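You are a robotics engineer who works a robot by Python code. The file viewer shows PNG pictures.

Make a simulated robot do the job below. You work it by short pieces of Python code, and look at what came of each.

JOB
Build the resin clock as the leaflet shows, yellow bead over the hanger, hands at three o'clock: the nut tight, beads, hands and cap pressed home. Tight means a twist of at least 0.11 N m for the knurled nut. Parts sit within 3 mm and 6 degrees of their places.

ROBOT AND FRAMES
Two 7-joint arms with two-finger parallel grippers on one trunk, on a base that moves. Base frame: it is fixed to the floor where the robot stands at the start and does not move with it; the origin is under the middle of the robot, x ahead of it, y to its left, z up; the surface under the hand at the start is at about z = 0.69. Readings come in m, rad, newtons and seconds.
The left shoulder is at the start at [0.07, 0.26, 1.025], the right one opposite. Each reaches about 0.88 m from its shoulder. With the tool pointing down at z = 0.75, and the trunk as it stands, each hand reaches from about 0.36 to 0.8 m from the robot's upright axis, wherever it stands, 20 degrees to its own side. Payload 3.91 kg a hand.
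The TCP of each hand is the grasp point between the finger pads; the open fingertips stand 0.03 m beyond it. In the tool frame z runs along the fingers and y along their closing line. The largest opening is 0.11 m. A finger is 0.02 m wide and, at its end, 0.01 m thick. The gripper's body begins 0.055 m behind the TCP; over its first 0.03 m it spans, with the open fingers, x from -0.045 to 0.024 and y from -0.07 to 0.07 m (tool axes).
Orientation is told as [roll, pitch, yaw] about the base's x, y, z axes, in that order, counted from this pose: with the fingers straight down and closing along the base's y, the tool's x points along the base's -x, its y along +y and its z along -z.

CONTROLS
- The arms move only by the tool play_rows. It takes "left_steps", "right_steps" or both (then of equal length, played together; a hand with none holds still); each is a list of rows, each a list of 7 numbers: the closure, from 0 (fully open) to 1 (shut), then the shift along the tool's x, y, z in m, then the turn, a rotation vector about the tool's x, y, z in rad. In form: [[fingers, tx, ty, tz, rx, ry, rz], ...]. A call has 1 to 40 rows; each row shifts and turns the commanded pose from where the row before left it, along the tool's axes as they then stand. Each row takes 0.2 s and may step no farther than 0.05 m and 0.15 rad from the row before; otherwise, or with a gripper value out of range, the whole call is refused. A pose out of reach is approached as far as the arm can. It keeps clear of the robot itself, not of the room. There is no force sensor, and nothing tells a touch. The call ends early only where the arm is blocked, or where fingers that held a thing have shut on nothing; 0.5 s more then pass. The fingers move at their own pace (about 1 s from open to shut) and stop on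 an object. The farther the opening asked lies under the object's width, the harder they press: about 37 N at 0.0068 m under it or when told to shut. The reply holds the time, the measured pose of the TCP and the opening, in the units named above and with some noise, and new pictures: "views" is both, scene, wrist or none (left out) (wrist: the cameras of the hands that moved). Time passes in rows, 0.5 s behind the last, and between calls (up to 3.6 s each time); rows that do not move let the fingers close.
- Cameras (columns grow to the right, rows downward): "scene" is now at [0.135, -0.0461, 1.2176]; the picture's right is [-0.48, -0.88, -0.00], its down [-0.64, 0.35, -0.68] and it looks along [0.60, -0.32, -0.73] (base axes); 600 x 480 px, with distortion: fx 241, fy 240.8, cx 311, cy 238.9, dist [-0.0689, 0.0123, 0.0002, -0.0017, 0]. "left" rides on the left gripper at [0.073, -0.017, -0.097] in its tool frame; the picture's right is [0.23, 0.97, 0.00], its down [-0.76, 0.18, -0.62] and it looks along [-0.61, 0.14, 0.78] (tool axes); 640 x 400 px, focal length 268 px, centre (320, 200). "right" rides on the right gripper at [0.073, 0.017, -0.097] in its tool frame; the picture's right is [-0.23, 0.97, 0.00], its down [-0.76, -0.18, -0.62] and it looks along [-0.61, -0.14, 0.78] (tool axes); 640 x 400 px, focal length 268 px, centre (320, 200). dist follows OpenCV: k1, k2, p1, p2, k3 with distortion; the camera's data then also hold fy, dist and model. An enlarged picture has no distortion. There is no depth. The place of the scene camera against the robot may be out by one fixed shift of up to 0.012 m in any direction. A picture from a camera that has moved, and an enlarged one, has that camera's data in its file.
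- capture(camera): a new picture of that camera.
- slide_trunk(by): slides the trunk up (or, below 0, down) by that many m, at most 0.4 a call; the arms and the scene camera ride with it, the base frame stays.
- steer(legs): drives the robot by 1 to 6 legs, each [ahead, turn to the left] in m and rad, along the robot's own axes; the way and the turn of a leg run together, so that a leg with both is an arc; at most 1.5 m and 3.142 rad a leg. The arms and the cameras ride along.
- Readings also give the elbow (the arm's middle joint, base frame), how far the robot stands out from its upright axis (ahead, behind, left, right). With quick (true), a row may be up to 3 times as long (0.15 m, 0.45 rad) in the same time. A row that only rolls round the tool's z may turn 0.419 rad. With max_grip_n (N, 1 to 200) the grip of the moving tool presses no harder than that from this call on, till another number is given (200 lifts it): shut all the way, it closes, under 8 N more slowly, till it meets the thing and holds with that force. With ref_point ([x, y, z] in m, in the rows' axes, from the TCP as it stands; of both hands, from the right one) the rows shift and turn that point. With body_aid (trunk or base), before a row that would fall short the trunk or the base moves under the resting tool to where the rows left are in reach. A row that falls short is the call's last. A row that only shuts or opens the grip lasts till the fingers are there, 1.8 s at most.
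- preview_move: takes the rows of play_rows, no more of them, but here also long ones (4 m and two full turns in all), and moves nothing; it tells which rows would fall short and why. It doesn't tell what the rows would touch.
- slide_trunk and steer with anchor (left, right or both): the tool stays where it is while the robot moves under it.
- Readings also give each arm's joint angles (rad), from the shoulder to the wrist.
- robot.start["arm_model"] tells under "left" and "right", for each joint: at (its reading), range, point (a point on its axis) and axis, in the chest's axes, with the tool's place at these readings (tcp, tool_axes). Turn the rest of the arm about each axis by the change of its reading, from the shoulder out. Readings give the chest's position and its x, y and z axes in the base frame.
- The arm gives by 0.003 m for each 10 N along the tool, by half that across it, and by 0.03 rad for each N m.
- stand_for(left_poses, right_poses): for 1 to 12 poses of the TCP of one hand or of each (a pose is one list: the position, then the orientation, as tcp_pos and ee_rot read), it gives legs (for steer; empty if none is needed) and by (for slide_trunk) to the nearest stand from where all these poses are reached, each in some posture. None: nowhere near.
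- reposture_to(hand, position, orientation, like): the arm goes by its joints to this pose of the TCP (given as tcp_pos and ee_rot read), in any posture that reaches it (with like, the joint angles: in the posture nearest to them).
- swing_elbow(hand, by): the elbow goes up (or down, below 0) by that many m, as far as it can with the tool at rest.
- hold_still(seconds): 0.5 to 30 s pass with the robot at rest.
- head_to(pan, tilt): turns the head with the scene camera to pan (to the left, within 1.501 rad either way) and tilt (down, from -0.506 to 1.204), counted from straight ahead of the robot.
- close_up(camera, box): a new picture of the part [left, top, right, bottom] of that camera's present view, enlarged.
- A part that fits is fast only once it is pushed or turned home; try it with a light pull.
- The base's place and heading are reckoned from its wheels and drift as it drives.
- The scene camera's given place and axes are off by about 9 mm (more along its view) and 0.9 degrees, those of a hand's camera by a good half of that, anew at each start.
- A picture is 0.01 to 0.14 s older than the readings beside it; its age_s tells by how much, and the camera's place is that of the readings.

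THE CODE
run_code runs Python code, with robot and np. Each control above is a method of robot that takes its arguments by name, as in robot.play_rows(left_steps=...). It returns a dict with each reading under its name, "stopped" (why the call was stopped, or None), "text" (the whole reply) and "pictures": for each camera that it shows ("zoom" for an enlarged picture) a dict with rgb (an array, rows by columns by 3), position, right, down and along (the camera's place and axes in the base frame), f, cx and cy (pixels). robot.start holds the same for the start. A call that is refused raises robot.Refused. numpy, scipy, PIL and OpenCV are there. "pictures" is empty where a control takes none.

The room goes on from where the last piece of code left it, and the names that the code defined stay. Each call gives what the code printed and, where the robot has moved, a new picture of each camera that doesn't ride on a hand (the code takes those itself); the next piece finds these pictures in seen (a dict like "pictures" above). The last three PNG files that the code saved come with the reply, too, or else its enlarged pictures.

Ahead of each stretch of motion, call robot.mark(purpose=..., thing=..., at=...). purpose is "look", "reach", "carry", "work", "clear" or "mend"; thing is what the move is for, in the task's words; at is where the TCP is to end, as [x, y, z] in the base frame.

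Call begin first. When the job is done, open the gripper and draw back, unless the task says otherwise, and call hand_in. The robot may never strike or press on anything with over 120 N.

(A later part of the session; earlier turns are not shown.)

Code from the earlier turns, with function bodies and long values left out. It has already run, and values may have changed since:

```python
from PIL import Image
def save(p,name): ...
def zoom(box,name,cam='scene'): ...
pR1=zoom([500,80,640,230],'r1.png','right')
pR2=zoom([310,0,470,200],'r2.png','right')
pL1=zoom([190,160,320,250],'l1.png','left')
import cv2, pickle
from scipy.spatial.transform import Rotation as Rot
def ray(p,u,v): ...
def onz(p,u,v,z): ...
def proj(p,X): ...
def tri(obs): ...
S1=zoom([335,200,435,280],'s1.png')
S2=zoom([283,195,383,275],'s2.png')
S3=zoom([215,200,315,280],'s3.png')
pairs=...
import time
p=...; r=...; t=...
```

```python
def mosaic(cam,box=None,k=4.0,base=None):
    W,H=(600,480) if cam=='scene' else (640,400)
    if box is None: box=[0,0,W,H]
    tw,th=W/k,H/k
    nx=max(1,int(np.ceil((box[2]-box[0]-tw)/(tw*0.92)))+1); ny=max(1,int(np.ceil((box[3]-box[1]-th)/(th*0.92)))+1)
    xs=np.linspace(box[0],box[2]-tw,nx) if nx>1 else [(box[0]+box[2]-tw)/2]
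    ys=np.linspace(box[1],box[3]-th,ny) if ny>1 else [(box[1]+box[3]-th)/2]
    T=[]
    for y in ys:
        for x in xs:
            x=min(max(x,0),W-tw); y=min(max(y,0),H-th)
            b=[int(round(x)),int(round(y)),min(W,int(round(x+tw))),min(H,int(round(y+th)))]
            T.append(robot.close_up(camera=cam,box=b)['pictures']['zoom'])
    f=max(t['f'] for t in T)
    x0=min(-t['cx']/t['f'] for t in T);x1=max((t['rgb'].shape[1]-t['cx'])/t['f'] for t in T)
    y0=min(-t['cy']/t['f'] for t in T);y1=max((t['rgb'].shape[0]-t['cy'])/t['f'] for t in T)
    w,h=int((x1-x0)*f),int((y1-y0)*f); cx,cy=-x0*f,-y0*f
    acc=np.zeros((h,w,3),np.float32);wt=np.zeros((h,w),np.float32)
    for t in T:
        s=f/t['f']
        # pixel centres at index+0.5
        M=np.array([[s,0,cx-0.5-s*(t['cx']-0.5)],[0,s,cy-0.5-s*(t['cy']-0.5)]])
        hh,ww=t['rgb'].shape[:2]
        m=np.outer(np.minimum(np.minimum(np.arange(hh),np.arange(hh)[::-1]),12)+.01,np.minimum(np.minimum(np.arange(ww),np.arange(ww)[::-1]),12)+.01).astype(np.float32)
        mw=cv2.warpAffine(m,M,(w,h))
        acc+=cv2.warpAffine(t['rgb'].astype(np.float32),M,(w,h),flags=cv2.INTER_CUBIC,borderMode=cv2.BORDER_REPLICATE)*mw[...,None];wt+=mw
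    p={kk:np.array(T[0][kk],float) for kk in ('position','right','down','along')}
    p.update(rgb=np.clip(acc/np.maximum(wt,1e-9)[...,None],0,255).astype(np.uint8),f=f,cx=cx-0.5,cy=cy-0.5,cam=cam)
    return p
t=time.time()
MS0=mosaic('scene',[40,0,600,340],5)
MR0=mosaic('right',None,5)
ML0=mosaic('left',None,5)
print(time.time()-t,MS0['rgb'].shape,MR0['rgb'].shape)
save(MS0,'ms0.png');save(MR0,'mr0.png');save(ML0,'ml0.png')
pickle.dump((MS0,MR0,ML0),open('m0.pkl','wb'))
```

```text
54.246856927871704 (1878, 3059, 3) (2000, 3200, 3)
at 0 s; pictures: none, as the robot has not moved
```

View /workdir/runs/start0/ms0.png

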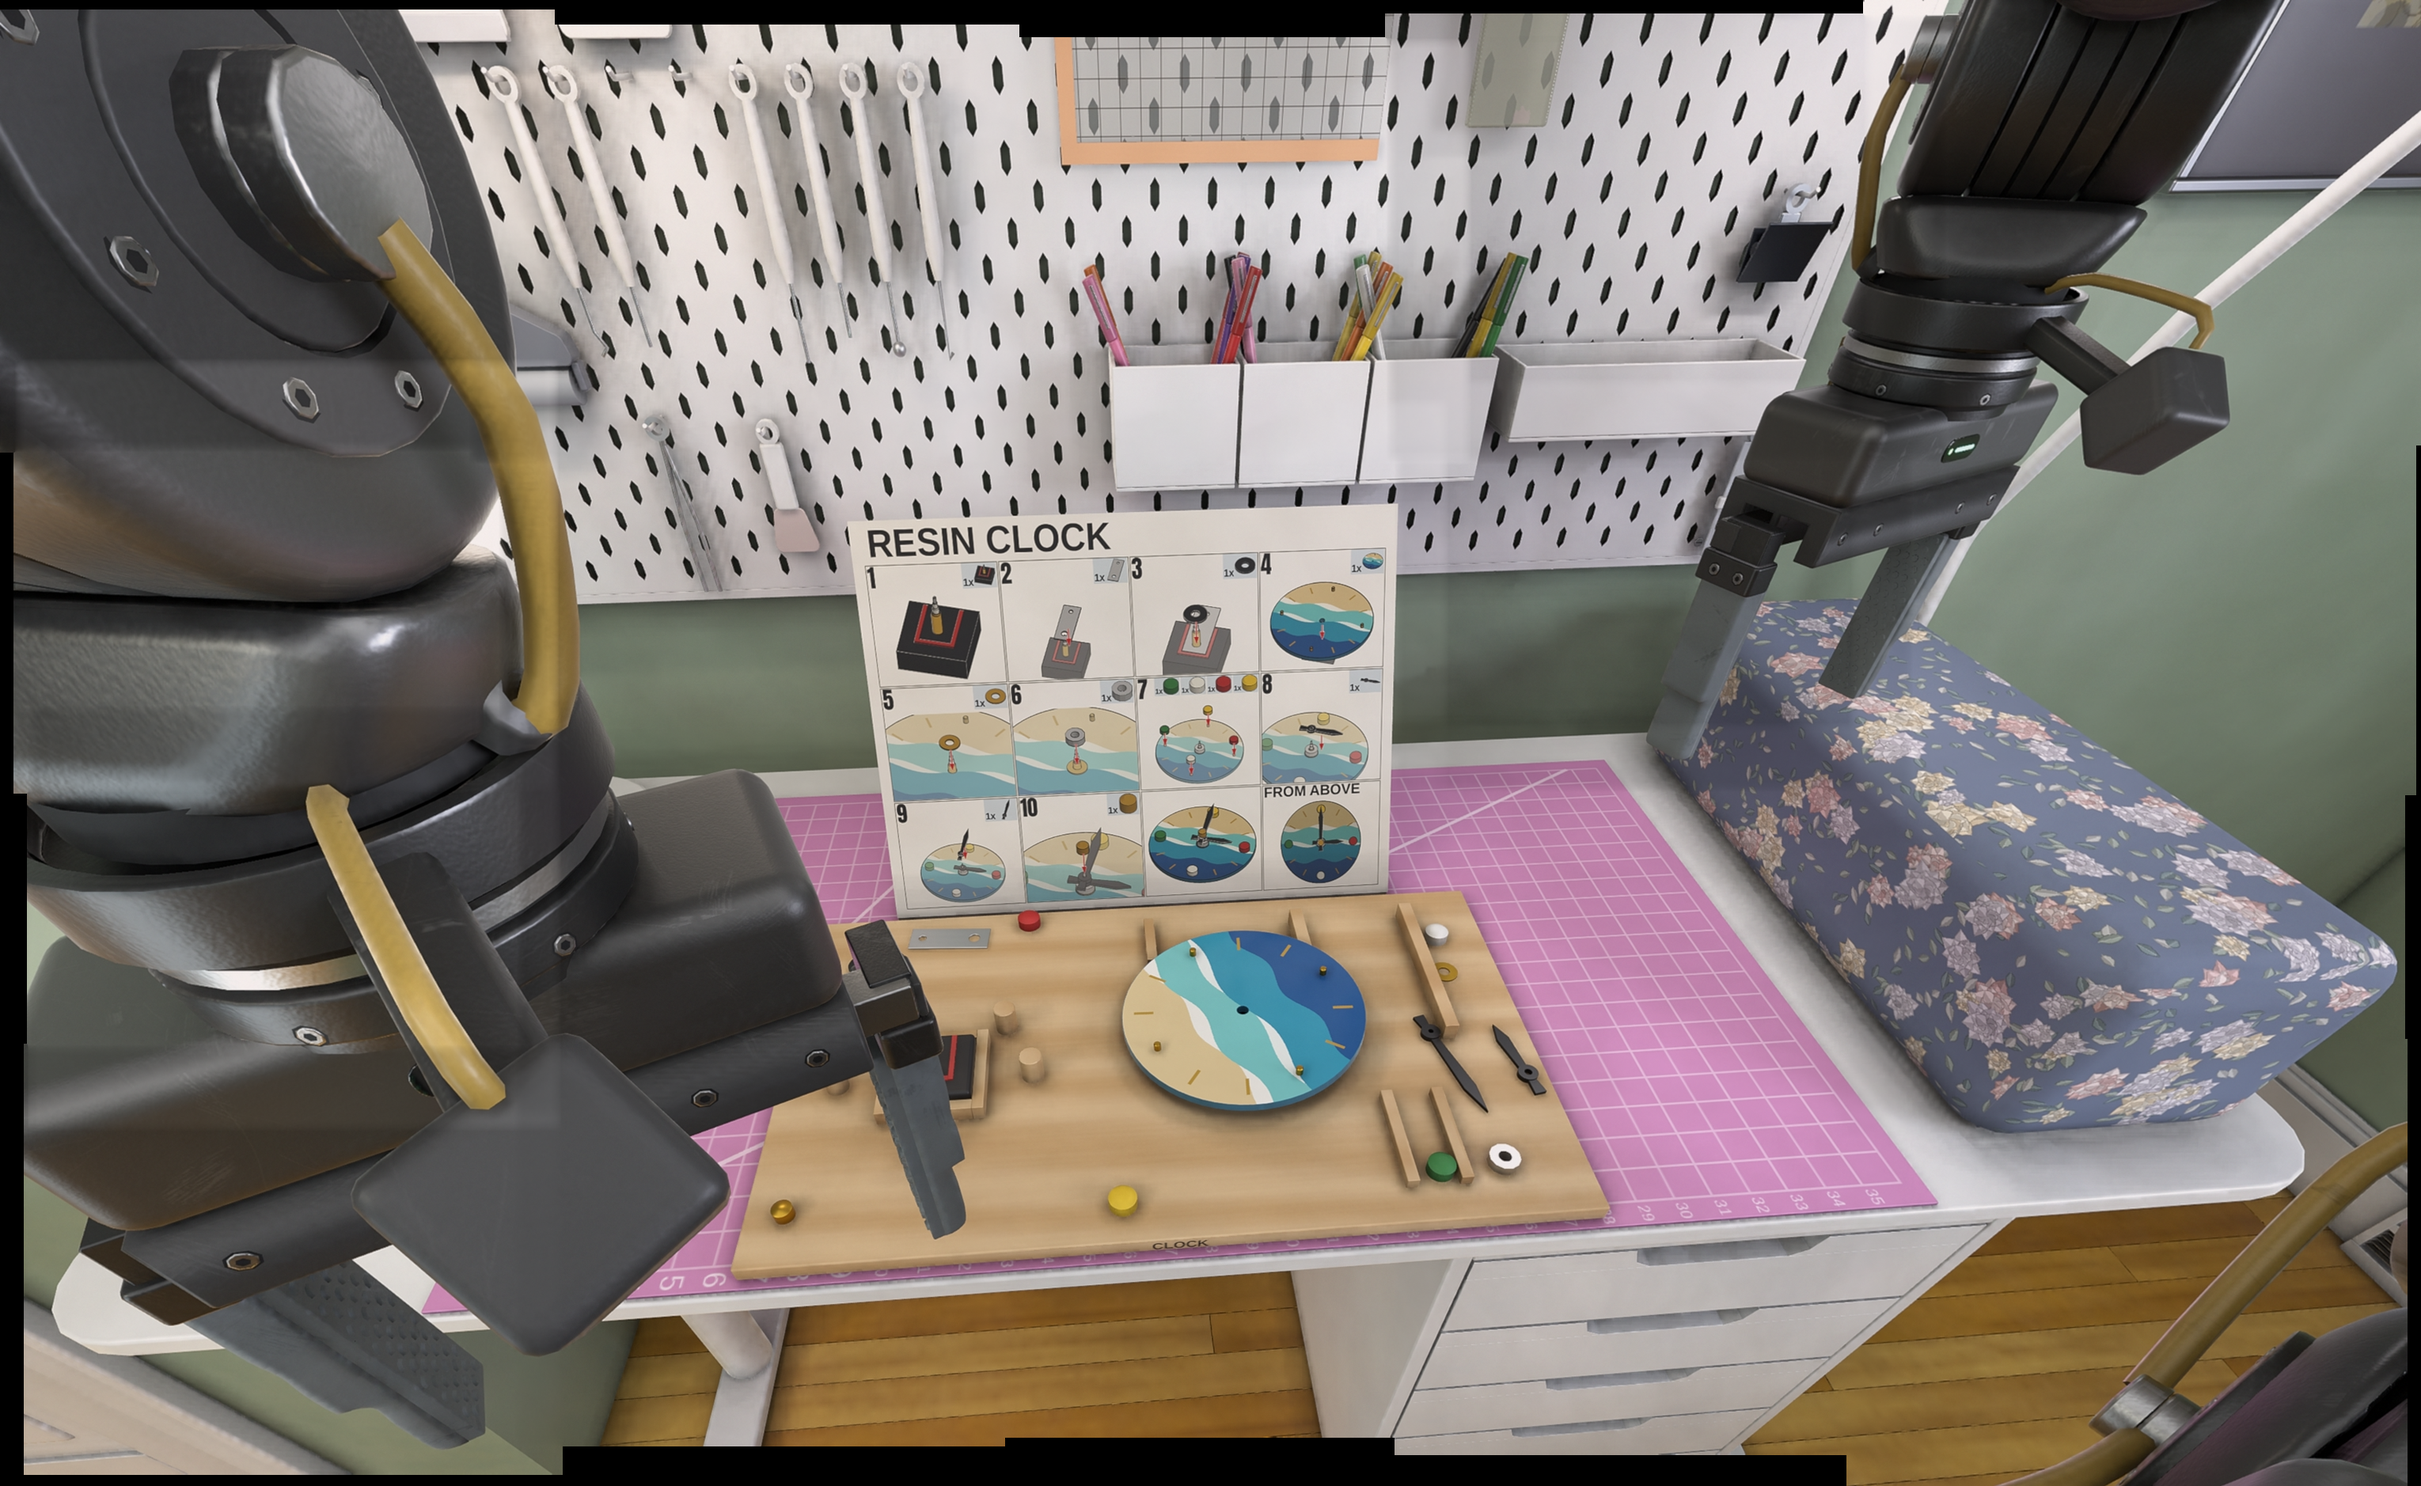

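View /workdir/runs/start0/mr0.png

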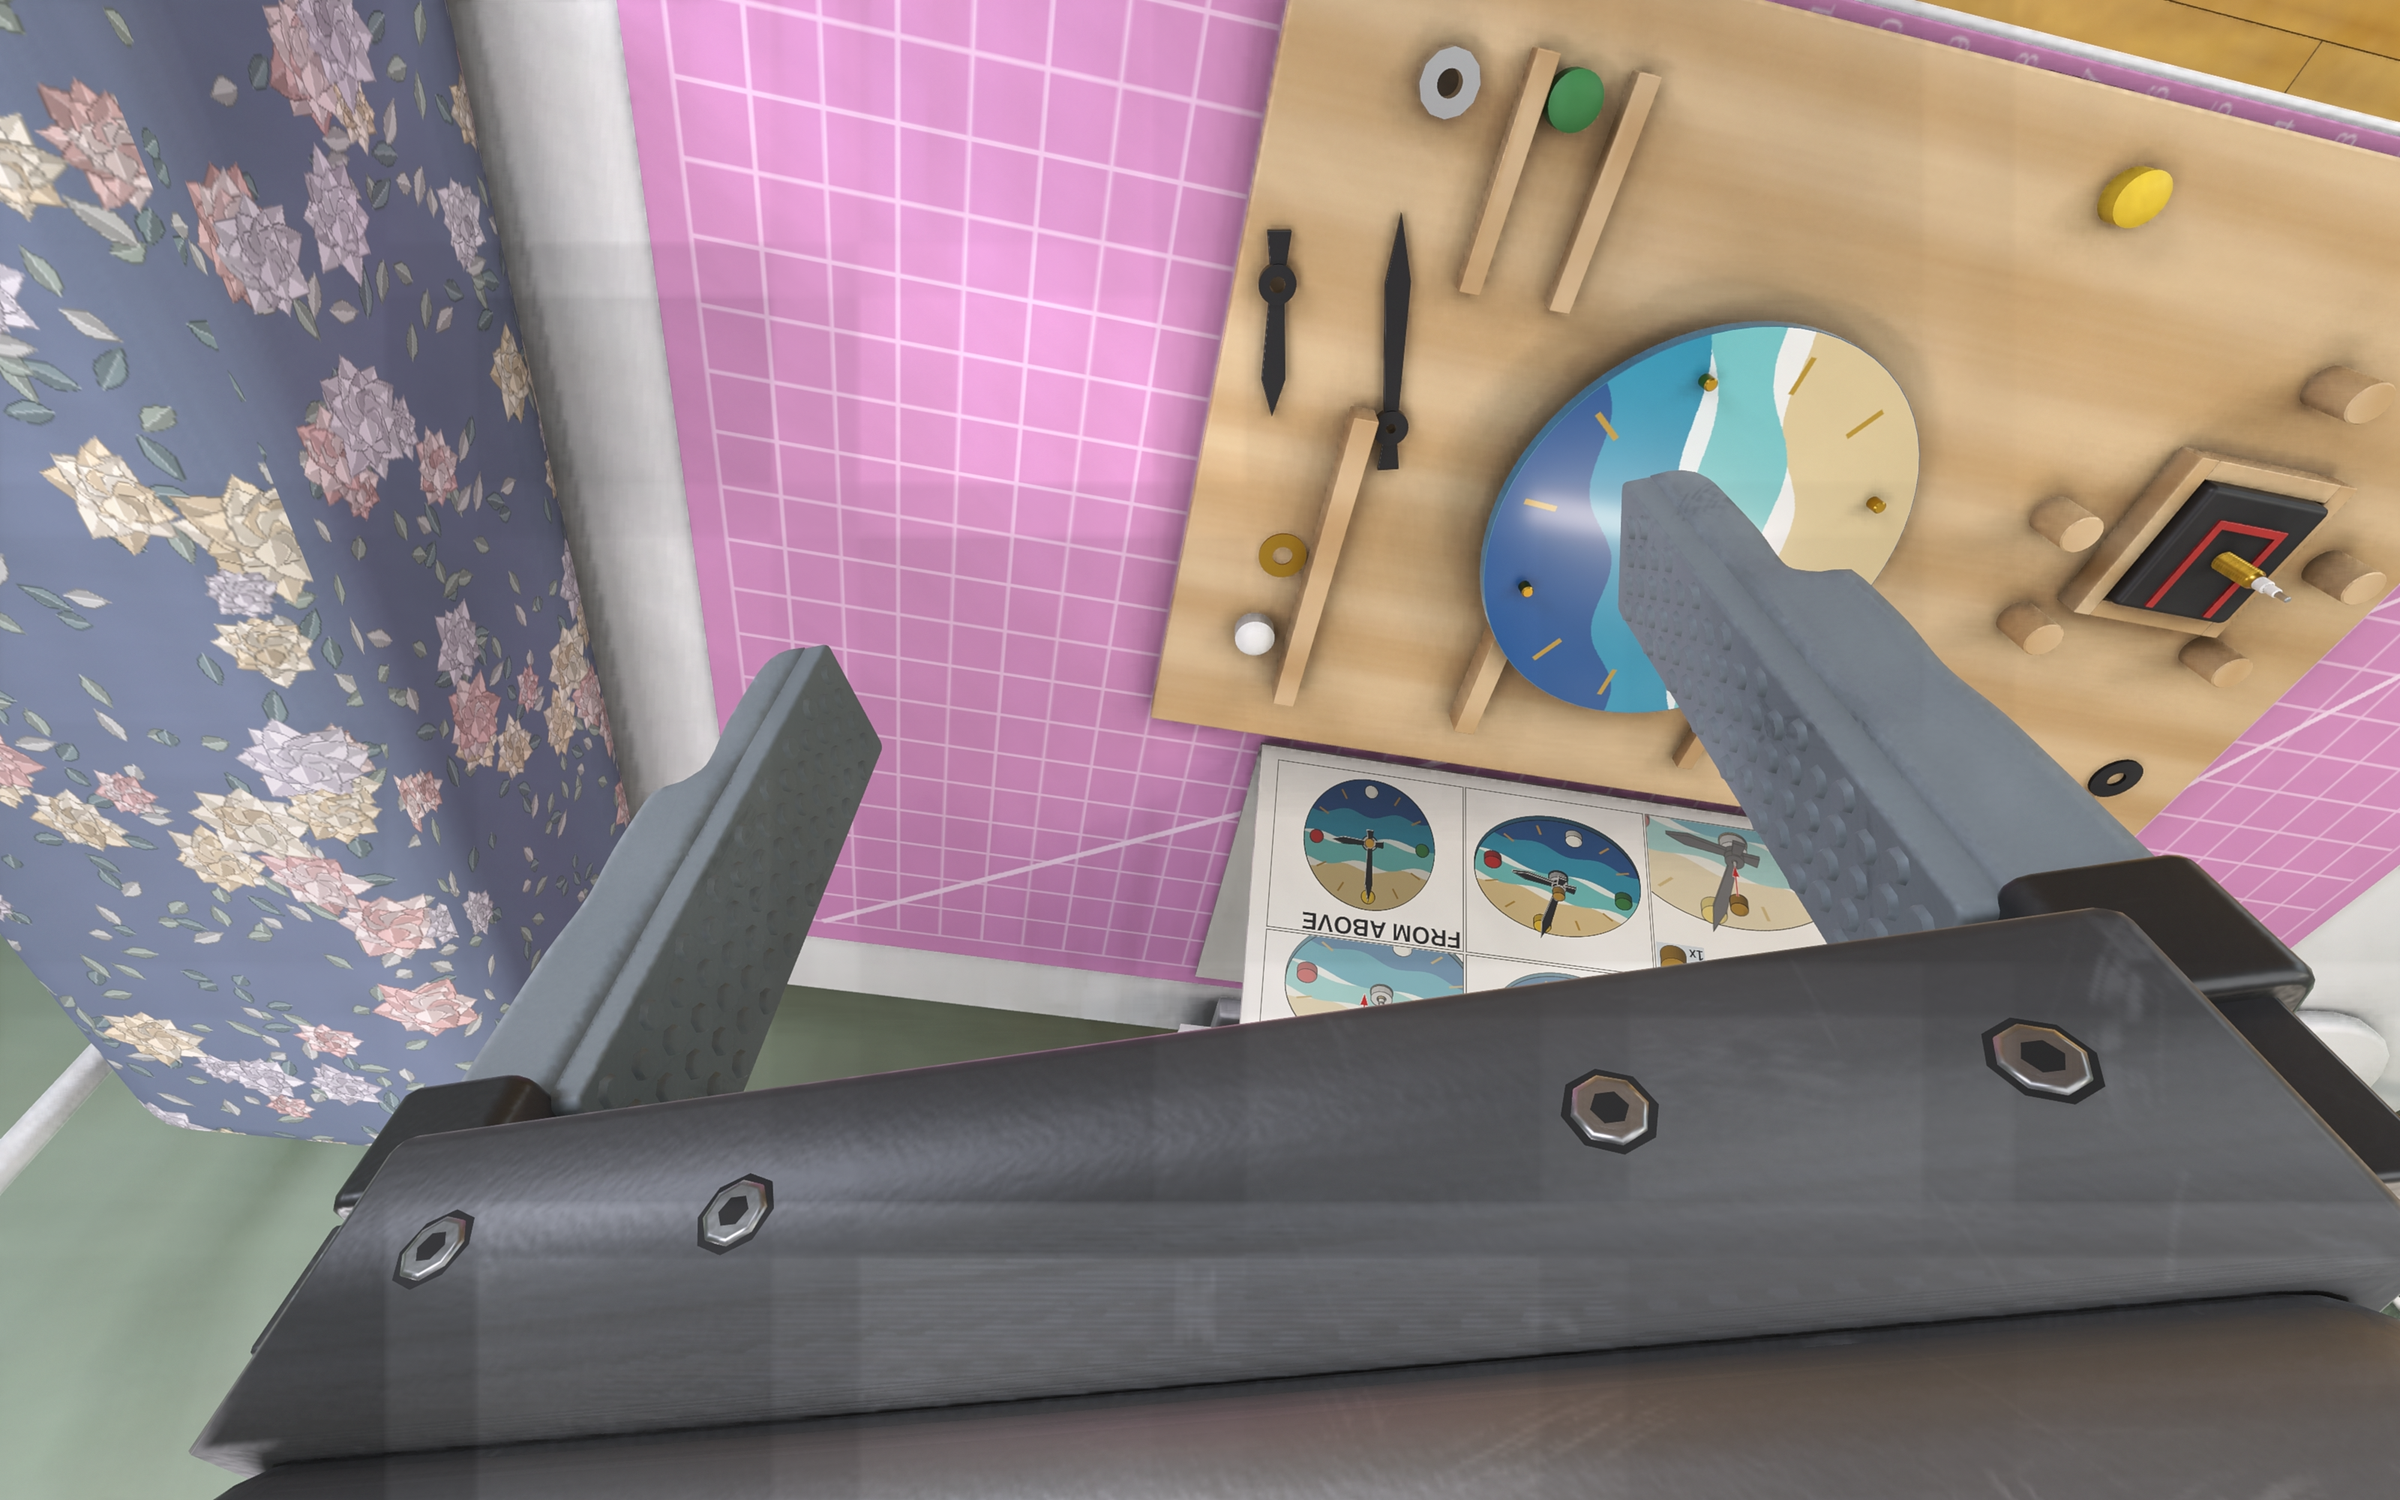

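View /workdir/runs/start0/ml0.png

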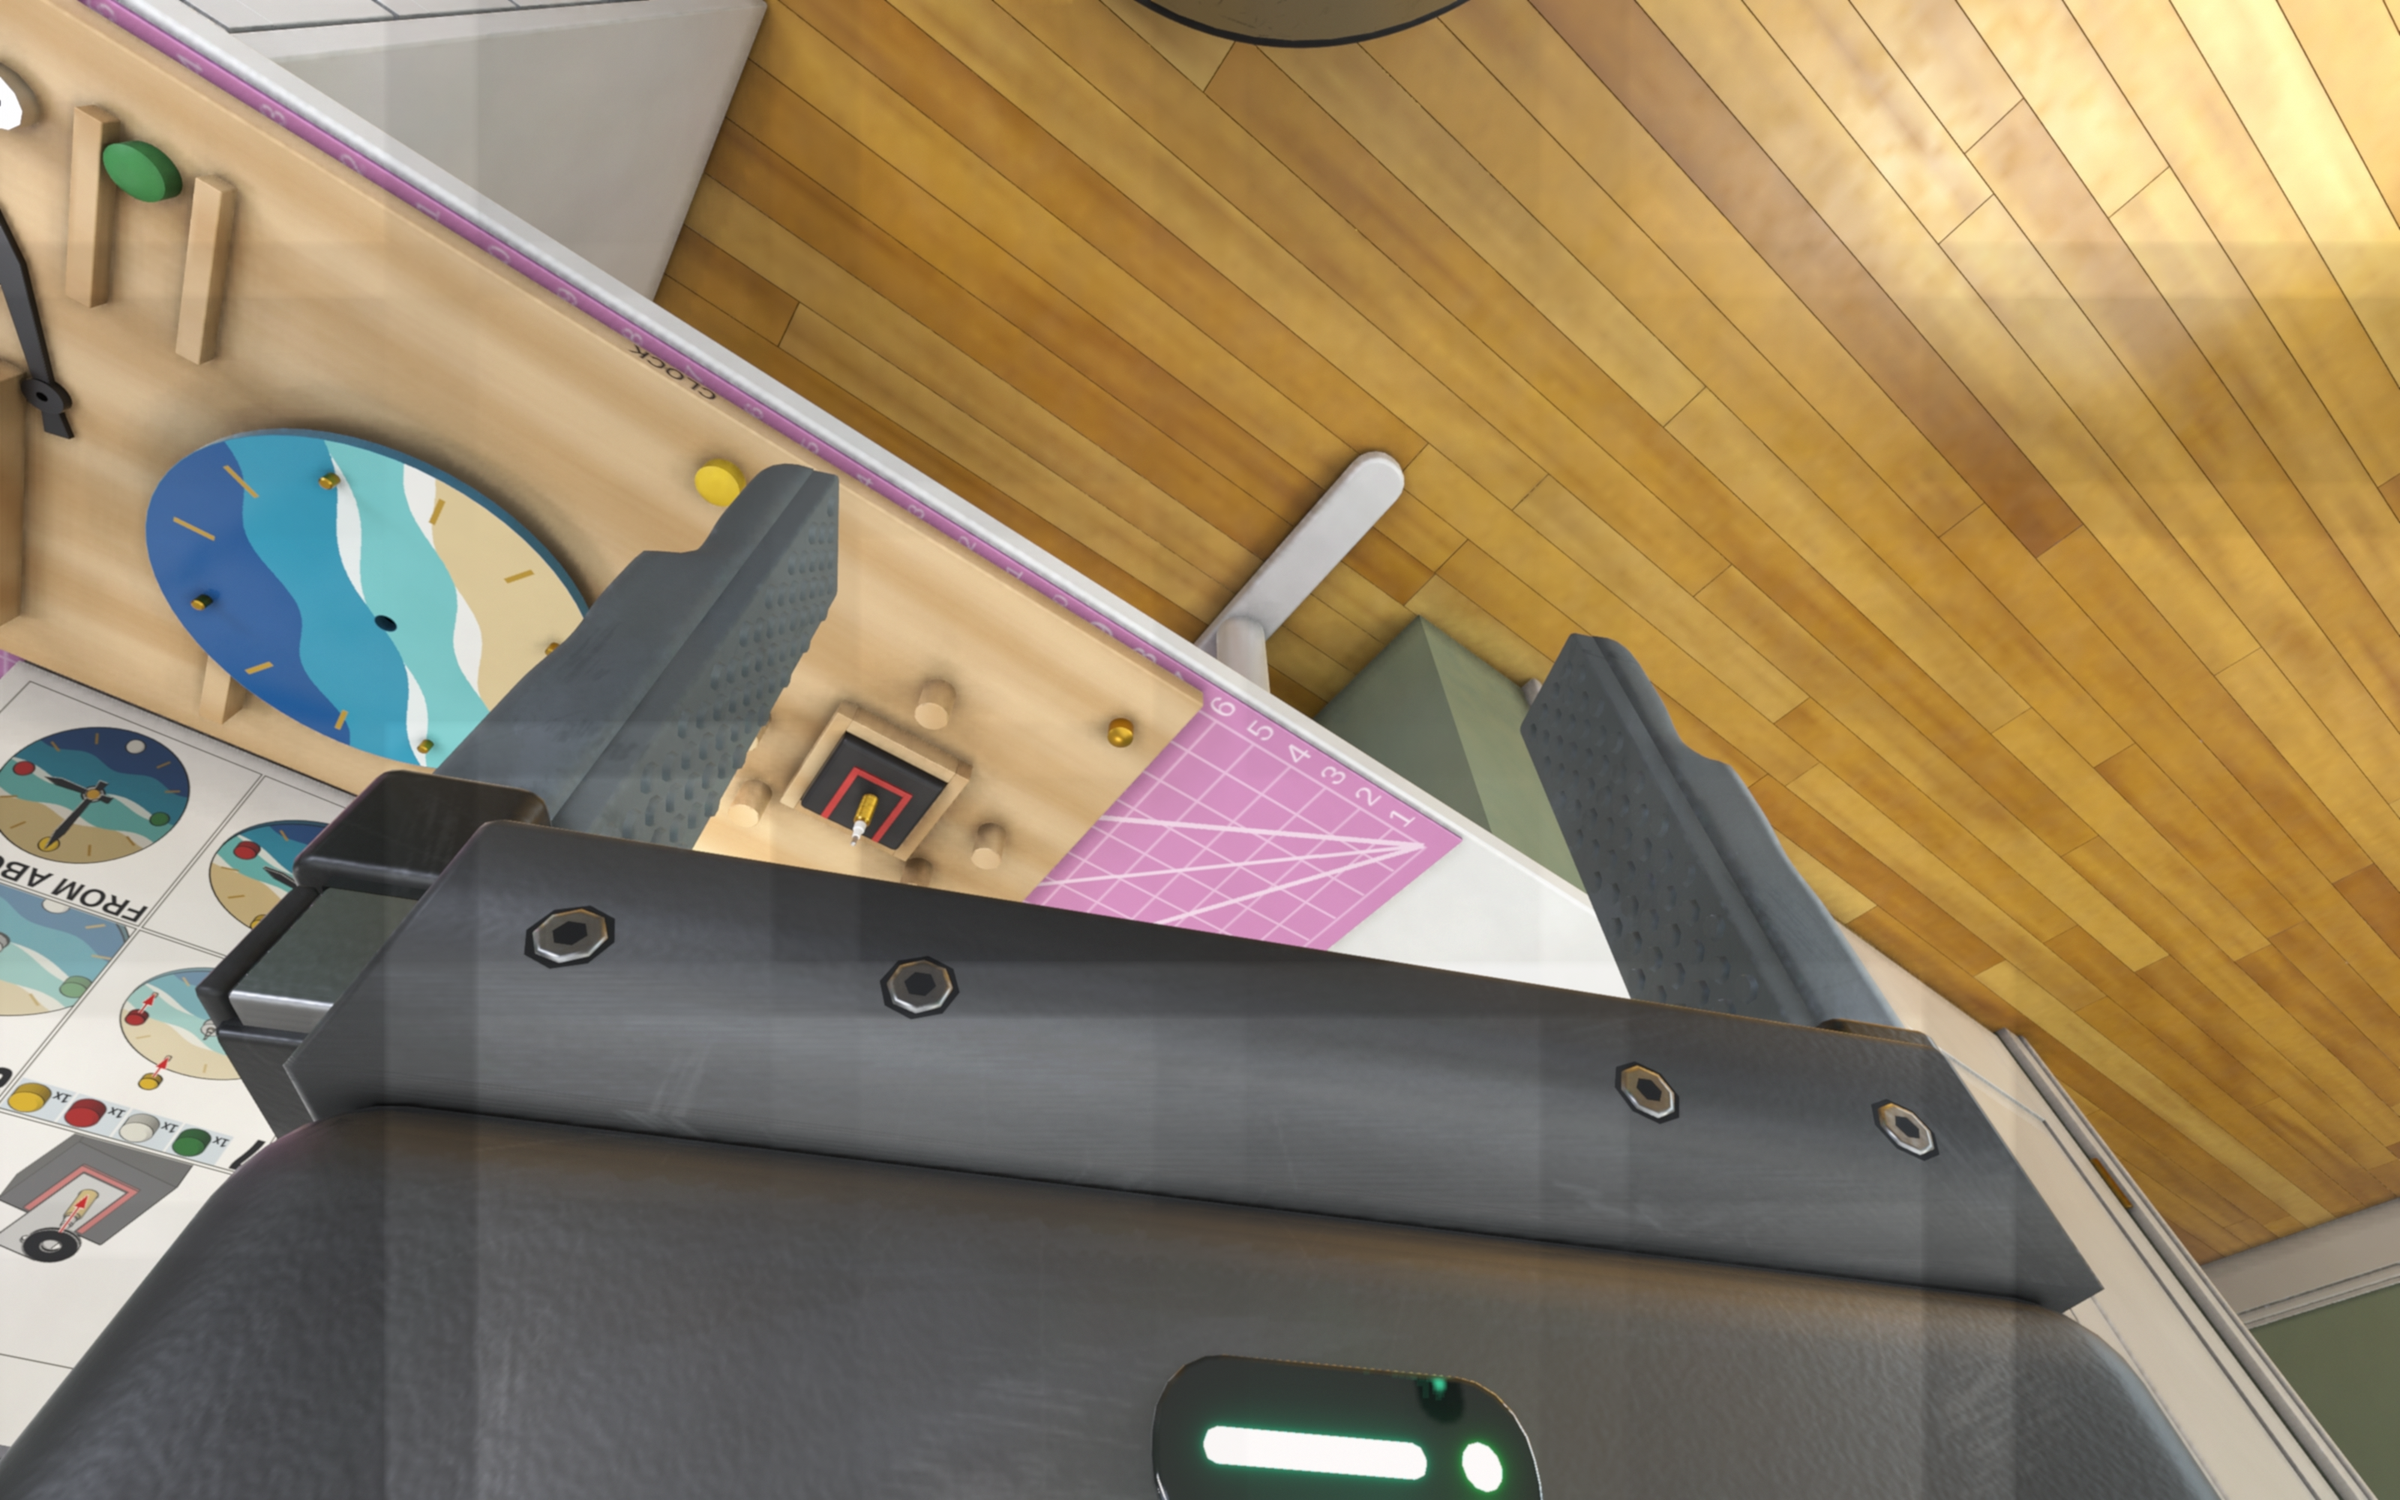

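```python
from scipy.optimize import least_squares
R0=np.diag([-1.,1,-1])
def toolR(rpy): return Rot.from_euler('xyz',rpy).as_matrix()@R0
def pose(r,h): return np.array(r[h+'_tcp_pos'],float),toolR(r[h+'_ee_rot'])
def orth(M):
    U,_,V=np.linalg.svd(M);return U@V
def camR(p): return orth(np.stack([p['right'],p['down'],p['along']],1))
st=robot.start
NOM={}
for h,p in (('left',ML0),('right',MR0)):
    t_,R_=pose(st,h); NOM[h]=(R_.T@(p['position']-t_),R_.T@camR(p)); print(h,NOM[h][0],NOM[h][1].T.round(4))
ks=3059/2463;kh=3200/2420
W={'pinblue':dict(s=(1346,986),r=(1540,596),l=(199,609)),'pinfront':dict(s=(1322,1087),r=(1725,388),l=(327,487)),
'pinsand':dict(s=(1177,1062),r=(1894,510)),'pinback':dict(s=(1213,966),l=(426,754)),'hole':dict(s=(1264,1028),l=(388,628)),
'green':dict(s=(1466,1184),r=(1590,101),l=(139,173)),'yellow':dict(s=(1142,1218),r=(2158,199),l=(723,488)),'nut':dict(s=(1531,1176),r=(1462,83)),
'white':dict(s=(1462,946),r=(1266,642)),'mtip':dict(s=(1513,1132),r=(1413,213)),'htip':dict(s=(1519,1043),r=(1283,419)),'hhub':dict(s=(1554,1090),r=(1288,286)),
'mhub':dict(s=(1455,1049),r=(1403,432),l=(42,399)),'cBR':dict(s=(1487,907),r=(1162,722)),'cFL':dict(s=(744,1294),l=(1214,710)),
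'postR':dict(s=(1048,1075),r=(2099,538)),'postBR':dict(s=(1021,1028),r=(2061,642),l=(750,821)),'postF':dict(r=(2391,406),l=(940,719)),'postL':dict(r=(2382,592),l=(995,863)),
'tip':dict(r=(2307,604),l=(861,851)),'cap':dict(s=(795,1230),l=(1129,740)),'uFR':dict(r=(2237,524),l=(864,773)),'uFL':dict(r=(2308,537),l=(920,803)),
'lfBR':dict(s=(1412,906),r=(1273,750),l=(22,668)),'lfw':dict(s=(1343,891),r=(1383,798),l=(136,752)),'lfc':dict(s=(1343,857),r=(1381,850),l=(95,800)),'lfy':dict(s=(1343,823),r=(1379,904),l=(50,850)),'lfyb':dict(s=(1229,722),l=(151,1090)),'lf7g':dict(s=(1191,697),l=(192,1151)),
'bw':dict(s=(1471,988),r=(1293,559))}
G={'r':{'s0':(437,1258),'s1':(740,1222),'s2':(1623,1116),'s3':(2060,1064),'mn':(836,650),'mf':(890,752),'pn':(1636,487),'pf':(1633,615)},
'l':{'s0':(574,941),'s1':(927,992),'s2':(1662,1098),'s3':(1923,1136),'mn':(846,479),'mf':(845,597),'pn':(1585,638),'pf':(1533,737)}}
GS={'left':{'s3':(247,1282),'s1':(716,1117),'s0':(831,1077)},'right':{'s3':(1874,549),'s2':(1911,539),'s1':(1994,517),'s0':(2026,508),'mn':(1886,711),'mf':(1850,696)}}
def setcam(p,t_,R_):
    q=dict(p);q.update(position=t_,right=R_[:,0],down=R_[:,1],along=R_[:,2]);return q
def rv(v): return Rot.from_rotvec(v).as_matrix()
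names=list(W)
def unpack(x):
    E={h:(NOM[h][0]+x[i*6:i*6+3],rv(x[i*6+3:i*6+6])@NOM[h][1]) for i,h in enumerate(('left','right'))}
    T={h:(pose(st,h)[0]+x[18+i*6:21+i*6],rv(x[21+i*6:24+i*6])@pose(st,h)[1]) for i,h in enumerate(('left','right'))}
    C={'s':setcam(MS0,MS0['position']+x[12:15],rv(x[15:18])@camR(MS0))}
    for h,p in (('left',ML0),('right',MR0)): C[h[0]]=setcam(p,T[h][0]+T[h][1]@E[h][0],T[h][1]@E[h][1])
    sx,sz,a,b,hw=x[30:35]
    g={'s0':[sx,-a,sz],'s1':[sx,-b,sz],'s2':[sx,b,sz],'s3':[sx,a,sz],'mn':[hw,-.055,.03],'mf':[-hw,-.055,.03],'pn':[hw,.055,.03],'pf':[-hw,.055,.03]}
    return E,T,C,g,x[35:].reshape(-1,3)
def res(x):
    E,T,C,g,X=unpack(x);r=[]
    for n,Xi in zip(names,X):
        for c,uv in W[n].items(): r+=list((proj(C[c],Xi)-np.array(uv)*(ks if c=='s' else kh))/1.5)
    for h in ('left','right'):
        for n,uv in G[h[0]].items(): r+=list((proj(C[h[0]],T[h][0]+T[h][1]@g[n])-np.array(uv)*kh)/2.5)
        for n,uv in GS[h].items(): r+=list((proj(C['s'],T[h][0]+T[h][1]@g[n])-np.array(uv)*ks)/2)
    r+=list(x[:30]/np.array(([.004]*3+[.01]*3)*2+[.012]*3+[.02]*3+([.0005]*3+[.0015]*3)*2))+[(x[34]-.01)/.001]
    return np.array(r)
C0={'s':MS0,'r':MR0,'l':ML0}
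X0=[tri([(C0[c],*(np.array(uv)*(ks if c=='s' else kh))) for c,uv in W[n].items()])[0] for n in names]
x0=np.r_[np.zeros(30),.024,-.062,.05,.028,.01,np.ravel(X0)]
sol=least_squares(res,x0,x_scale=1e-3,loss='soft_l1')
E,T,C,g,X=unpack(sol.x); print('rms',np.sqrt(np.mean(sol.fun**2)),np.abs(sol.fun).max())
print((sol.x[:30].reshape(5,6)*1000).round(1),sol.x[30:35])
WP=dict(zip(names,X))
for n in names: print(n,WP[n].round(4))
```

```text
left [ 0.07024152 -0.01725917 -0.09664068] [[ 2.260e-01  9.741e-01 -3.000e-04]
 [-7.630e-01  1.768e-01 -6.218e-01]
 [-6.057e-01  1.407e-01  7.832e-01]]
right [ 0.07210216  0.0162     -0.09787215] [[-2.272e-01  9.738e-01  3.000e-04]
 [-7.628e-01 -1.778e-01 -6.217e-01]
 [-6.054e-01 -1.415e-01  7.832e-01]]
rms 0.4671404097022697 1.8445050113471795
[[  5.5  -2.3  -6.4   0.7   5.   -3.4]
 [  1.3  -1.1   5.8   4.7   1.   -1.9]
 [ 22.1  -5.  -12.    1.2  -6.1   8.5]
 [ -0.1  -0.2   0.   -0.    0.2  -0.8]
 [  0.1   0.2   0.    0.1  -0.2   0.2]] [ 0.02260432 -0.06253051  0.04572078  0.02509706  0.00950802]
pinblue [ 0.5566 -0.3951  0.729 ]
pinfront [ 0.484  -0.3262  0.7276]
pinsand [ 0.5527 -0.2537  0.7221]
pinback [ 0.626  -0.3228  0.7235]
hole [ 0.5545 -0.3243  0.7211]
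green [ 0.3842 -0.3699  0.7104]
yellow [ 0.4575 -0.1793  0.7102]
nut [ 0.3698 -0.4103  0.7109]
white [ 0.5633 -0.5128  0.7134]
mtip [ 0.4055 -0.4289  0.7047]
htip [ 0.4669 -0.487   0.7062]
hhub [ 0.4186 -0.4762  0.7079]
mhub [ 0.4823 -0.4413  0.7077]
cBR [ 0.6021 -0.5721  0.7048]
cFL [0.5514 0.0543 0.6667]
postR [ 0.5837 -0.1706  0.7228]
postBR [ 0.6352 -0.1712  0.7226]
postF [ 0.5486 -0.0807  0.7227]
postL [ 0.6384 -0.0455  0.7217]
tip [ 0.6116 -0.1078  0.7539]
cap [0.5427 0.0093 0.7184]
uFR [ 0.5915 -0.1156  0.7203]
uFL [ 0.6031 -0.087   0.7222]
lfBR [ 0.6397 -0.5234  0.696 ]
lfw [ 0.6692 -0.4726  0.7119]
lfc [ 0.6827 -0.4782  0.7352]
lfy [ 0.6953 -0.4838  0.7591]
lfyb [ 0.7723 -0.4165  0.8298]
lf7g [ 0.791  -0.3926  0.8476]
bw [ 0.5283 -0.4939  0.7066]
at 0 s; pictures: none, as the robot has not moved
```

```python
def ortho(p,c,z,size,res=0.0002,ang=0.0,grid=None,plane=None):
    # picture up = direction ang (rad, from base x), right = ang-90deg
    sw,sh=(size,size) if np.isscalar(size) else size
    w,h=int(round(sw/res)),int(round(sh/res))
    up=np.array([np.cos(ang),np.sin(ang),0]);rt=np.array([np.sin(ang),-np.cos(ang),0])
    U,V=np.meshgrid((np.arange(w)-w/2)*res,-(np.arange(h)-h/2)*res)
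    X=np.array([c[0],c[1],z])+U[...,None]*rt+V[...,None]*up
    if plane is not None: X[...,2]=plane(X[...,0],X[...,1])
    uv=proj(p,X).astype(np.float32)
    im=cv2.remap(p['rgb'],uv[...,0],uv[...,1],cv2.INTER_CUBIC)
    im[((X-p['position'])@p['along'])<0.01]=0
    if grid:
        ov=im.copy()
        for k in range(-int(sw/2/grid),int(sw/2/grid)+1):
            x=int(round(w/2+k*grid/res));cv2.line(ov,(x,0),(x,h),(0,0,255) if k else (255,0,0),1)
        for k in range(-int(sh/2/grid),int(sh/2/grid)+1):
            y=int(round(h/2-k*grid/res));cv2.line(ov,(0,y),(w,y),(0,0,255) if k else (255,0,0),1)
        im=cv2.addWeighted(im,0.75,ov,0.25,0)
    return im
a=onz(C['s'],744*ks,1294*ks,0.7035);b=onz(C['s'],1636*ks,1232*ks,0.7035);c_=onz(C['s'],1487*ks,907*ks,0.7035)
print(a,b,c_,np.linalg.norm(a-b),np.linalg.norm(c_-b),np.degrees(np.arctan2(*(a-b)[1::-1]))-90,np.degrees(np.arctan2(*(c_-b)[1::-1])))
BA=np.arctan2(*(a-b)[1::-1])-np.pi/2; BC=(a+c_)/2
print(BC)
im=ortho(C['s'],BC,0.7035,(0.6,0.34),0.0005,BA,0.02);im2=ortho(C['r'],BC,0.7035,(0.6,0.34),0.0005,BA,0.02)
Image.fromarray(np.vstack([im,im2])).save('o.png')
print(tri([(C['s'],1421*ks,513*ks)]+[(C['s'],1421*ks,513*ks)]) if 0 else '')
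```

```text
[0.52459713 0.04708242 0.7035    ] [ 0.31069627 -0.44349417  0.7035    ] [ 0.60217599 -0.57311332  0.7035    ] 0.5351812469518432 0.3190008621283823 -23.558130455127554 -23.974407808841878
[ 0.56338656 -0.26301545  0.7035    ]
at 0 s; pictures: o.png
```

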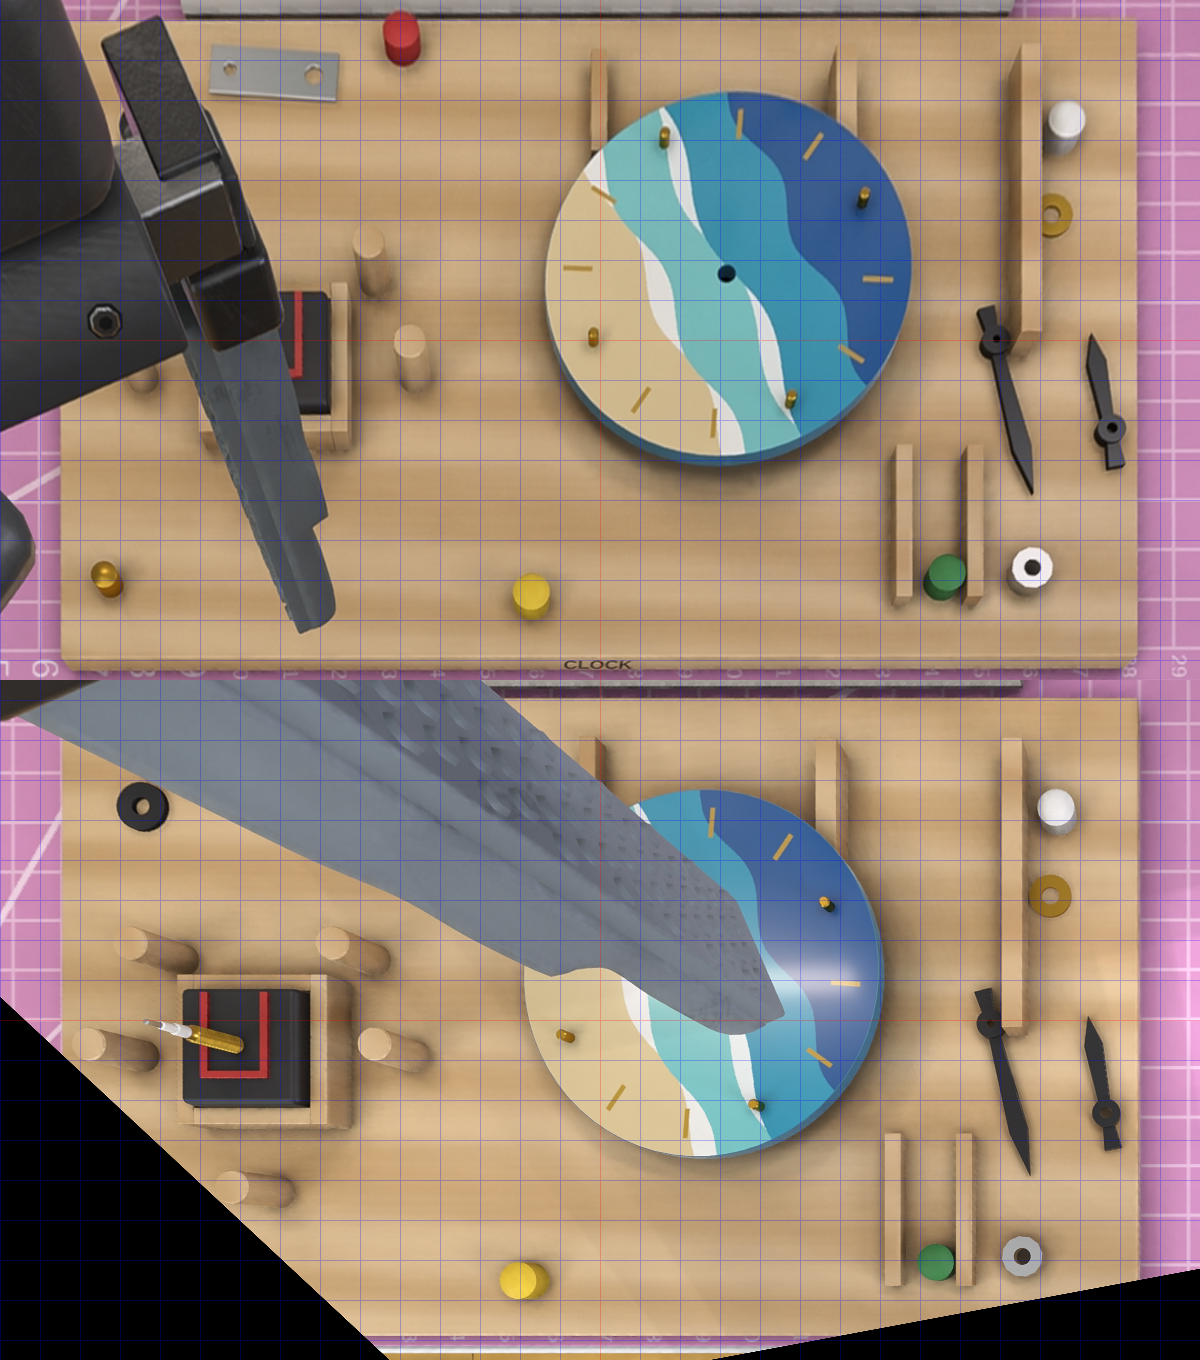

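```python
BA=np.radians(-23.7); BU=np.array([np.sin(BA),-np.cos(BA),0]);BV=np.array([np.cos(BA),np.sin(BA),0])
def bw(u,v,z): return np.array([BC[0],BC[1],z])+BU*u/1000+BV*v/1000
def wb(X): d=np.asarray(X)-BC; return np.array([d@BU*1000,d@BV*1000,X[2]*1000]).round(1)
AM=st['arm_model']
def fk(h,q):
    m=AM[h];t_=np.array(m['tcp']);R_=np.array(m['tool_axes']).T
    for i in range(6,-1,-1):
        ax=np.array(m['axis'][i]);ax/=np.linalg.norm(ax);Q=rv(ax*(q[i]-m['at'][i]));pt=np.array(m['point'][i])
        t_=pt+Q@(t_-pt);R_=Q@R_
    return t_,R_
def Ry(yaw_deg,tilt=(0,0)): return rv([tilt[0],tilt[1],0])@toolR([0,0,np.radians(yaw_deg)])
def rel(p0,R0_,p1,R1): return list(R0_.T@(np.array(p1)-p0))+list(Rot.from_matrix(R0_.T@R1).as_rotvec())
def prev(h,p0,y0,wps,n=10):
    rows=[];p=np.array(p0);y=y0
    for P,Y in wps:
        pa,ya=p.copy(),y
        for s in np.linspace(0,1,n+1)[1:]:
            p1=pa+(np.array(P)-pa)*s;y1=ya+(Y-ya)*s
            rows.append([0.5]+[float(v) for v in rel(p,Ry(y),p1,Ry(y1))]);p,y=p1,y1
    r=robot.preview_move(**{h+'_steps':rows});return r
pl=st['left_tcp_pos'];pr=st['right_tcp_pos']
MV=np.array([0.6116,-0.1078,0])
for h,p0 in (('left',pl),('right',pr)):
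  for ya,yb in ((62,-24),(242,156)):
    r=prev(h,p0,0,[(bw(-165,133,0.82),ya),(bw(-165,133,0.733),ya),(MV+[0.02,-0.01,0.80],yb),(MV+[0.02,-0.01,0.75],yb)])
    print(h,ya,yb,r['text'])
```

```text
left 62 -24 left hand would fall short: row 6, 7, 8, 9, 10, 11, 12, 13, 14, 15, 16, 17, 18, 19, 20, 21, 22, 23, 24, 25, 26, 27, 28, 29, 30, 31, 32, 33, 34, 35, 36, 37, 38, 39, 40 (row 6: the arm would meet the robot's body; short by 0.034 m and 0.07 rad; no clear posture reaches the last pose from here; it does with the base 0.1 m ahead and 0.0 to the left; it does with the tool turned by [-0.105, -0.244, 0.0] rad about the base axes; with body_aid the robot looks for a place from which the rows are in reach)
left 242 156 left hand would fall short: row 6, 7, 8, 9, 10, 11, 12, 13, 14, 15, 16, 17, 18, 19, 20, 21, 22, 23, 24, 25, 26, 27, 28, 29, 30, 31, 32, 33, 34, 35, 36, 37, 38, 39, 40 (row 6: the arm would meet the robot's body; short by 0.033 m and 0.279 rad; no clear posture reaches the last pose from here; it does with the base 0.1 m ahead and 0.0 to the left; it does with the tool turned by [-0.209, -0.471, 0.0] rad about the base axes; with body_aid the robot looks for a place from which the rows are in reach)
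right 62 -24 right hand would fall short: row 6, 7, 8, 9, 10, 11, 12, 13, 14, 15, 16, 17, 18, 19, 20, 21, 22, 23, 24, 25, 26, 27, 28, 29, 30, 31, 32, 33, 34, 35, 36, 37, 38, 39, 40 (row 6: joint 2, 5 at its end (1 is at the shoulder); short by 0.046 m and 0.087 rad; another posture of the arm reaches the last pose; with body_aid the robot looks for a place from which the rows are in reach)
right 242 156 right hand would fall short: row 6, 7, 8, 9, 10, 11, 12, 13, 14, 15, 16, 17, 18, 19, 20, 21, 22, 23, 24, 25, 26, 27, 28, 29, 30, 31, 32, 33, 34, 35, 36, 37, 38, 39, 40 (row 6: joint 2, 5 at its end (1 is at the shoulder); short by 0.046 m and 0.367 rad; another posture of the arm reaches the last pose; with body_aid the robot looks for a place from which the rows are in reach)
at 0 s; pictures: scene
```

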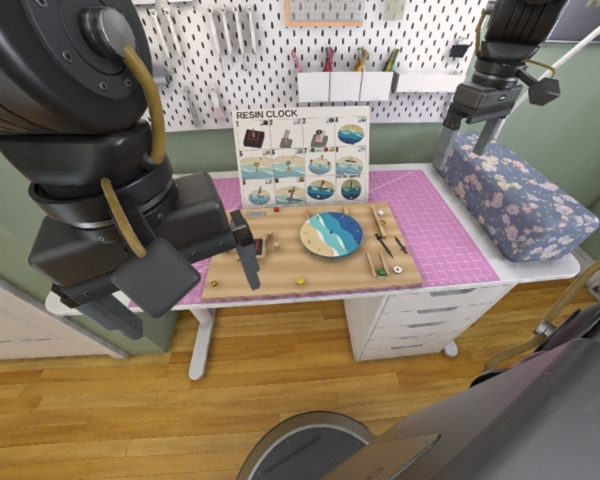

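```python
def fk_pts(h,q):
    m=AM[h];pts=[np.array(p) for p in m['point']]+[np.array(m['tcp'])]
    for i in range(6,-1,-1):
        ax=np.array(m['axis'][i]);ax/=np.linalg.norm(ax);Q=rv(ax*(q[i]-m['at'][i]));pt=np.array(m['point'][i])
        for j in range(i+1,8): pts[j]=pt+Q@(pts[j]-pt)
    return np.array(pts)
def ik(h,P,Rm,q0,w=0.01):
    lo,hi=np.array(AM[h]['range']).T.copy();lo[6]=-20;hi[6]=20
    def f(q):
        t_,R_=fk(h,q);return np.r_[(t_-P)*10,Rot.from_matrix(R_@Rm.T).as_rotvec()*3,w*(q-q0)[:6]]
    s=least_squares(f,np.clip(q0,lo+1e-4,hi-1e-4),bounds=(lo,hi));return s.x,np.linalg.norm(s.fun[:6])
def torob(X,yaw,b):
    return rv([0,0,-b[2]])@(np.array(X)-[b[0],b[1],b[3]]),yaw-np.degrees(b[2])
TL=[('hang',bw(-165,133,.733),62),('mv',bw(-160,5,.75),-24),('rub',bw(-228,107,.733),-24),('red',bw(-98,145,.733),-24),('cap',bw(-241,-128,.733),-24),('mvhi',bw(-160,-18,.82),-24)]
TR=[('dial',bw(50,20,.75),160),('mv',bw(-160,-18,.76),156),('mvL',bw(-231,-18,.80),156),('red',bw(-98,145,.733),66),('white',bw(228,100,.733),66),('nut',bw(212,-118,.733),66)]
for b in [(0.155,-0.033,BA,0),(0.155,-0.033,BA,0.1)]:
    print(b)
    for h,TT in (('left',TL),('right',TR)):
        q=np.array(AM[h]['at']);wps=[]
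        for n,X,y in TT:
            P,Y=torob(X,y,b);wps.append((P,Y))
            q,e=ik(h,P-[0,0,1.0254],Ry(Y),q);print(' ',h,n,P.round(3),q.round(2),round(e,3),(fk_pts(h,q)[3]+[0,0,1.025+b[3]]).round(2))
        print(prev(h,st[h+'_tcp_pos'],0,wps,6)['text'])
print('cover base',wb(onz(C['s'],2010*ks,1150*ks,0.69)),wb(onz(C['s'],1700*ks,790*ks,0.69)),'table corner',wb(onz(C['s'],2340*ks,1190*ks,0.69)),'cabinet',wb(onz(C['s'],1314*ks,1294*ks,0.66)))
print('foot',wb(onz(C['l'],1400*kh,460*kh,0.02)),'base front',onz(C['l'],1310*kh,45*kh,0.25),onz(C['l'],1310*kh,45*kh,0.05),'cab',wb(onz(C['l'],772*kh,5*kh,0.0)))
```

```text
(0.155, -0.033, np.float64(-0.41364303272265607), 0)
  left hang [0.599 0.119 0.733] [ 1.74  0.14 -2.04  1.29 -1.18  0.28 -2.05] 0.0 [0.45 0.29 1.07]
  left mv [0.471 0.114 0.75 ] [ 1.82  0.26 -1.99  1.92 -1.16  0.11 -3.09] 0.0 [0.43 0.33 1.11]
  left rub [0.573 0.182 0.733] [ 1.77  0.32 -2.06  1.51 -1.16  0.21 -3.53] 0.0 [0.43 0.35 1.08]
  left red [0.611 0.052 0.733] [ 1.72 -0.05 -2.09  1.08 -1.17  0.38 -3.55] 0.0 [0.44 0.21 1.07]
  left cap [0.338 0.195 0.733] [ 1.84  0.41 -2.1   2.49 -1.11 -0.17 -2.75] 0.0 [0.42 0.39 1.11]
  left mvhi [0.448 0.114 0.82 ] [ 2.    0.27 -1.96  2.04 -1.15  0.25 -2.97] 0.0 [0.41 0.33 1.17]
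left hand would fall short: row 14, 15, 16, 17, 18, 19, 20, 21, 22, 23, 24, 25, 26 (row 14: joint 3, 7 at its end (1 is at the shoulder); short by 0.012 m and 0.0 rad; another posture of the arm reaches the last pose; with body_aid the robot looks for a place from which the rows are in reach)
  right dial [ 0.486 -0.096  0.75 ] [-1.15  2.57  1.02  2.13 -0.91  0.1   6.17] 1.182 [ 0.38 -0.44  1.15]
  right mv [0.448 0.114 0.76 ] [-1.15  2.57  1.17  2.26 -0.76  0.09  6.42] 2.691 [ 0.38 -0.44  1.15]
  right mvL [0.448 0.185 0.8  ] [-1.15  2.57  1.27  2.25 -0.75  0.13  6.47] 3.164 [ 0.38 -0.44  1.15]
  right red [0.611 0.052 0.733] [-1.15  2.57  1.03  1.99 -0.71  0.12  7.72] 2.651 [ 0.38 -0.44  1.15]
  right white [ 0.566 -0.274  0.733] [-1.15  2.57  0.76  1.77 -0.87  0.22  7.43] 0.417 [ 0.38 -0.45  1.14]
  right nut [ 0.348 -0.258  0.733] [-1.15  2.57  0.78  2.47 -0.94 -0.18  7.99] 0.027 [ 0.38 -0.45  1.14]
right hand would fall short: row 5, 6, 7, 8, 9, 10, 11, 12, 13, 14, 15, 16, 17, 18, 19, 20, 21, 22, 23, 24, 25, 26, 27, 28, 29, 30, 31, 32, 33, 36 (row 5: joint 1, 2 at its end (1 is at the shoulder); short by 0.071 m and 0.454 rad; another posture of the arm reaches the last pose; with body_aid the robot looks for a place from which the rows are in reach)
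(0.155, -0.033, np.float64(-0.41364303272265607), 0.1)
  left hang [0.599 0.119 0.633] [ 1.55  0.1  -2.1   1.15 -1.07  0.19 -2.11] 0.0 [0.45 0.27 1.1 ]
  left mv [0.471 0.114 0.65 ] [ 1.63  0.22 -2.09  1.79 -1.06 -0.05 -3.17] 0.0 [0.45 0.32 1.13]
  left rub [0.573 0.182 0.633] [ 1.58  0.28 -2.11  1.38 -1.04  0.11 -3.59] 0.0 [0.44 0.34 1.11]
  left red [0.611 0.052 0.633] [ 1.53 -0.11 -2.16  0.91 -1.07  0.31 -3.6 ] 0.0 [0.44 0.19 1.09]
  left cap [0.338 0.195 0.633] [ 1.61  0.37 -2.27  2.3  -1.   -0.4  -2.91] 0.0 [0.43 0.37 1.12]
  left mvhi [0.448 0.114 0.72 ] [ 1.81  0.23 -2.09  1.98 -1.06  0.04 -3.01] 0.0 [0.44 0.32 1.2 ]
left hand would fall short: row 13, 14, 15, 16, 17, 18, 19, 20, 21, 22, 23, 24, 25, 26, 27 (row 13: joint 3, 7 at its end (1 is at the shoulder); short by 0.012 m and 0.0 rad; another posture of the arm reaches the last pose; with body_aid the robot looks for a place from which the rows are in reach)
  right dial [ 0.486 -0.096  0.65 ] [-1.15  2.57  0.76  2.14 -0.66 -0.02  6.07] 1.632 [ 0.38 -0.45  1.24]
  right mv [0.448 0.114 0.66 ] [-1.15  2.57  0.96  2.27 -0.61 -0.01  6.32] 3.056 [ 0.38 -0.44  1.24]
  right mvL [0.448 0.185 0.7  ] [-1.15  2.57  1.07  2.27 -0.63  0.03  6.38] 3.458 [ 0.38 -0.44  1.25]
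  right red [0.611 0.052 0.633] [-1.15  2.57  0.86  2.01 -0.57  0.05  7.67] 3.057 [ 0.38 -0.45  1.24]
  right white [ 0.566 -0.274  0.633] [-1.15  2.57  0.51  1.84 -0.56  0.11  7.44] 0.976 [ 0.38 -0.45  1.23]
  right nut [ 0.348 -0.258  0.633] [-1.15  2.57  0.38  2.36 -0.52 -0.28  7.66] 0.622 [ 0.38 -0.46  1.23]
right hand would fall short: row 4, 5, 6, 7, 8, 9, 10, 11, 12, 13, 14, 15, 16, 17, 18, 19, 20, 21, 22, 23, 24, 25, 26, 27, 28, 29, 30, 31, 32, 33, 34, 35, 36 (row 4: joint 1, 2 at its end (1 is at the shoulder); short by 0.013 m and 0.07 rad; another posture of the arm reaches the last pose; with body_aid the robot looks for a place from which the rows are in reach)
cover base [ 550.7 -107.4  690. ] [540.9 342.4 690. ] table corner [ 741.8 -154.8  690. ] cabinet [  71.7 -162.   660. ]
foot [-526.8 -167.9   20. ] base front [0.27218128 0.05787899 0.25      ] [0.2795228  0.07636817 0.05      ] cab [ 195.8 -133.     0. ]
at 0 s; pictures: scene
```

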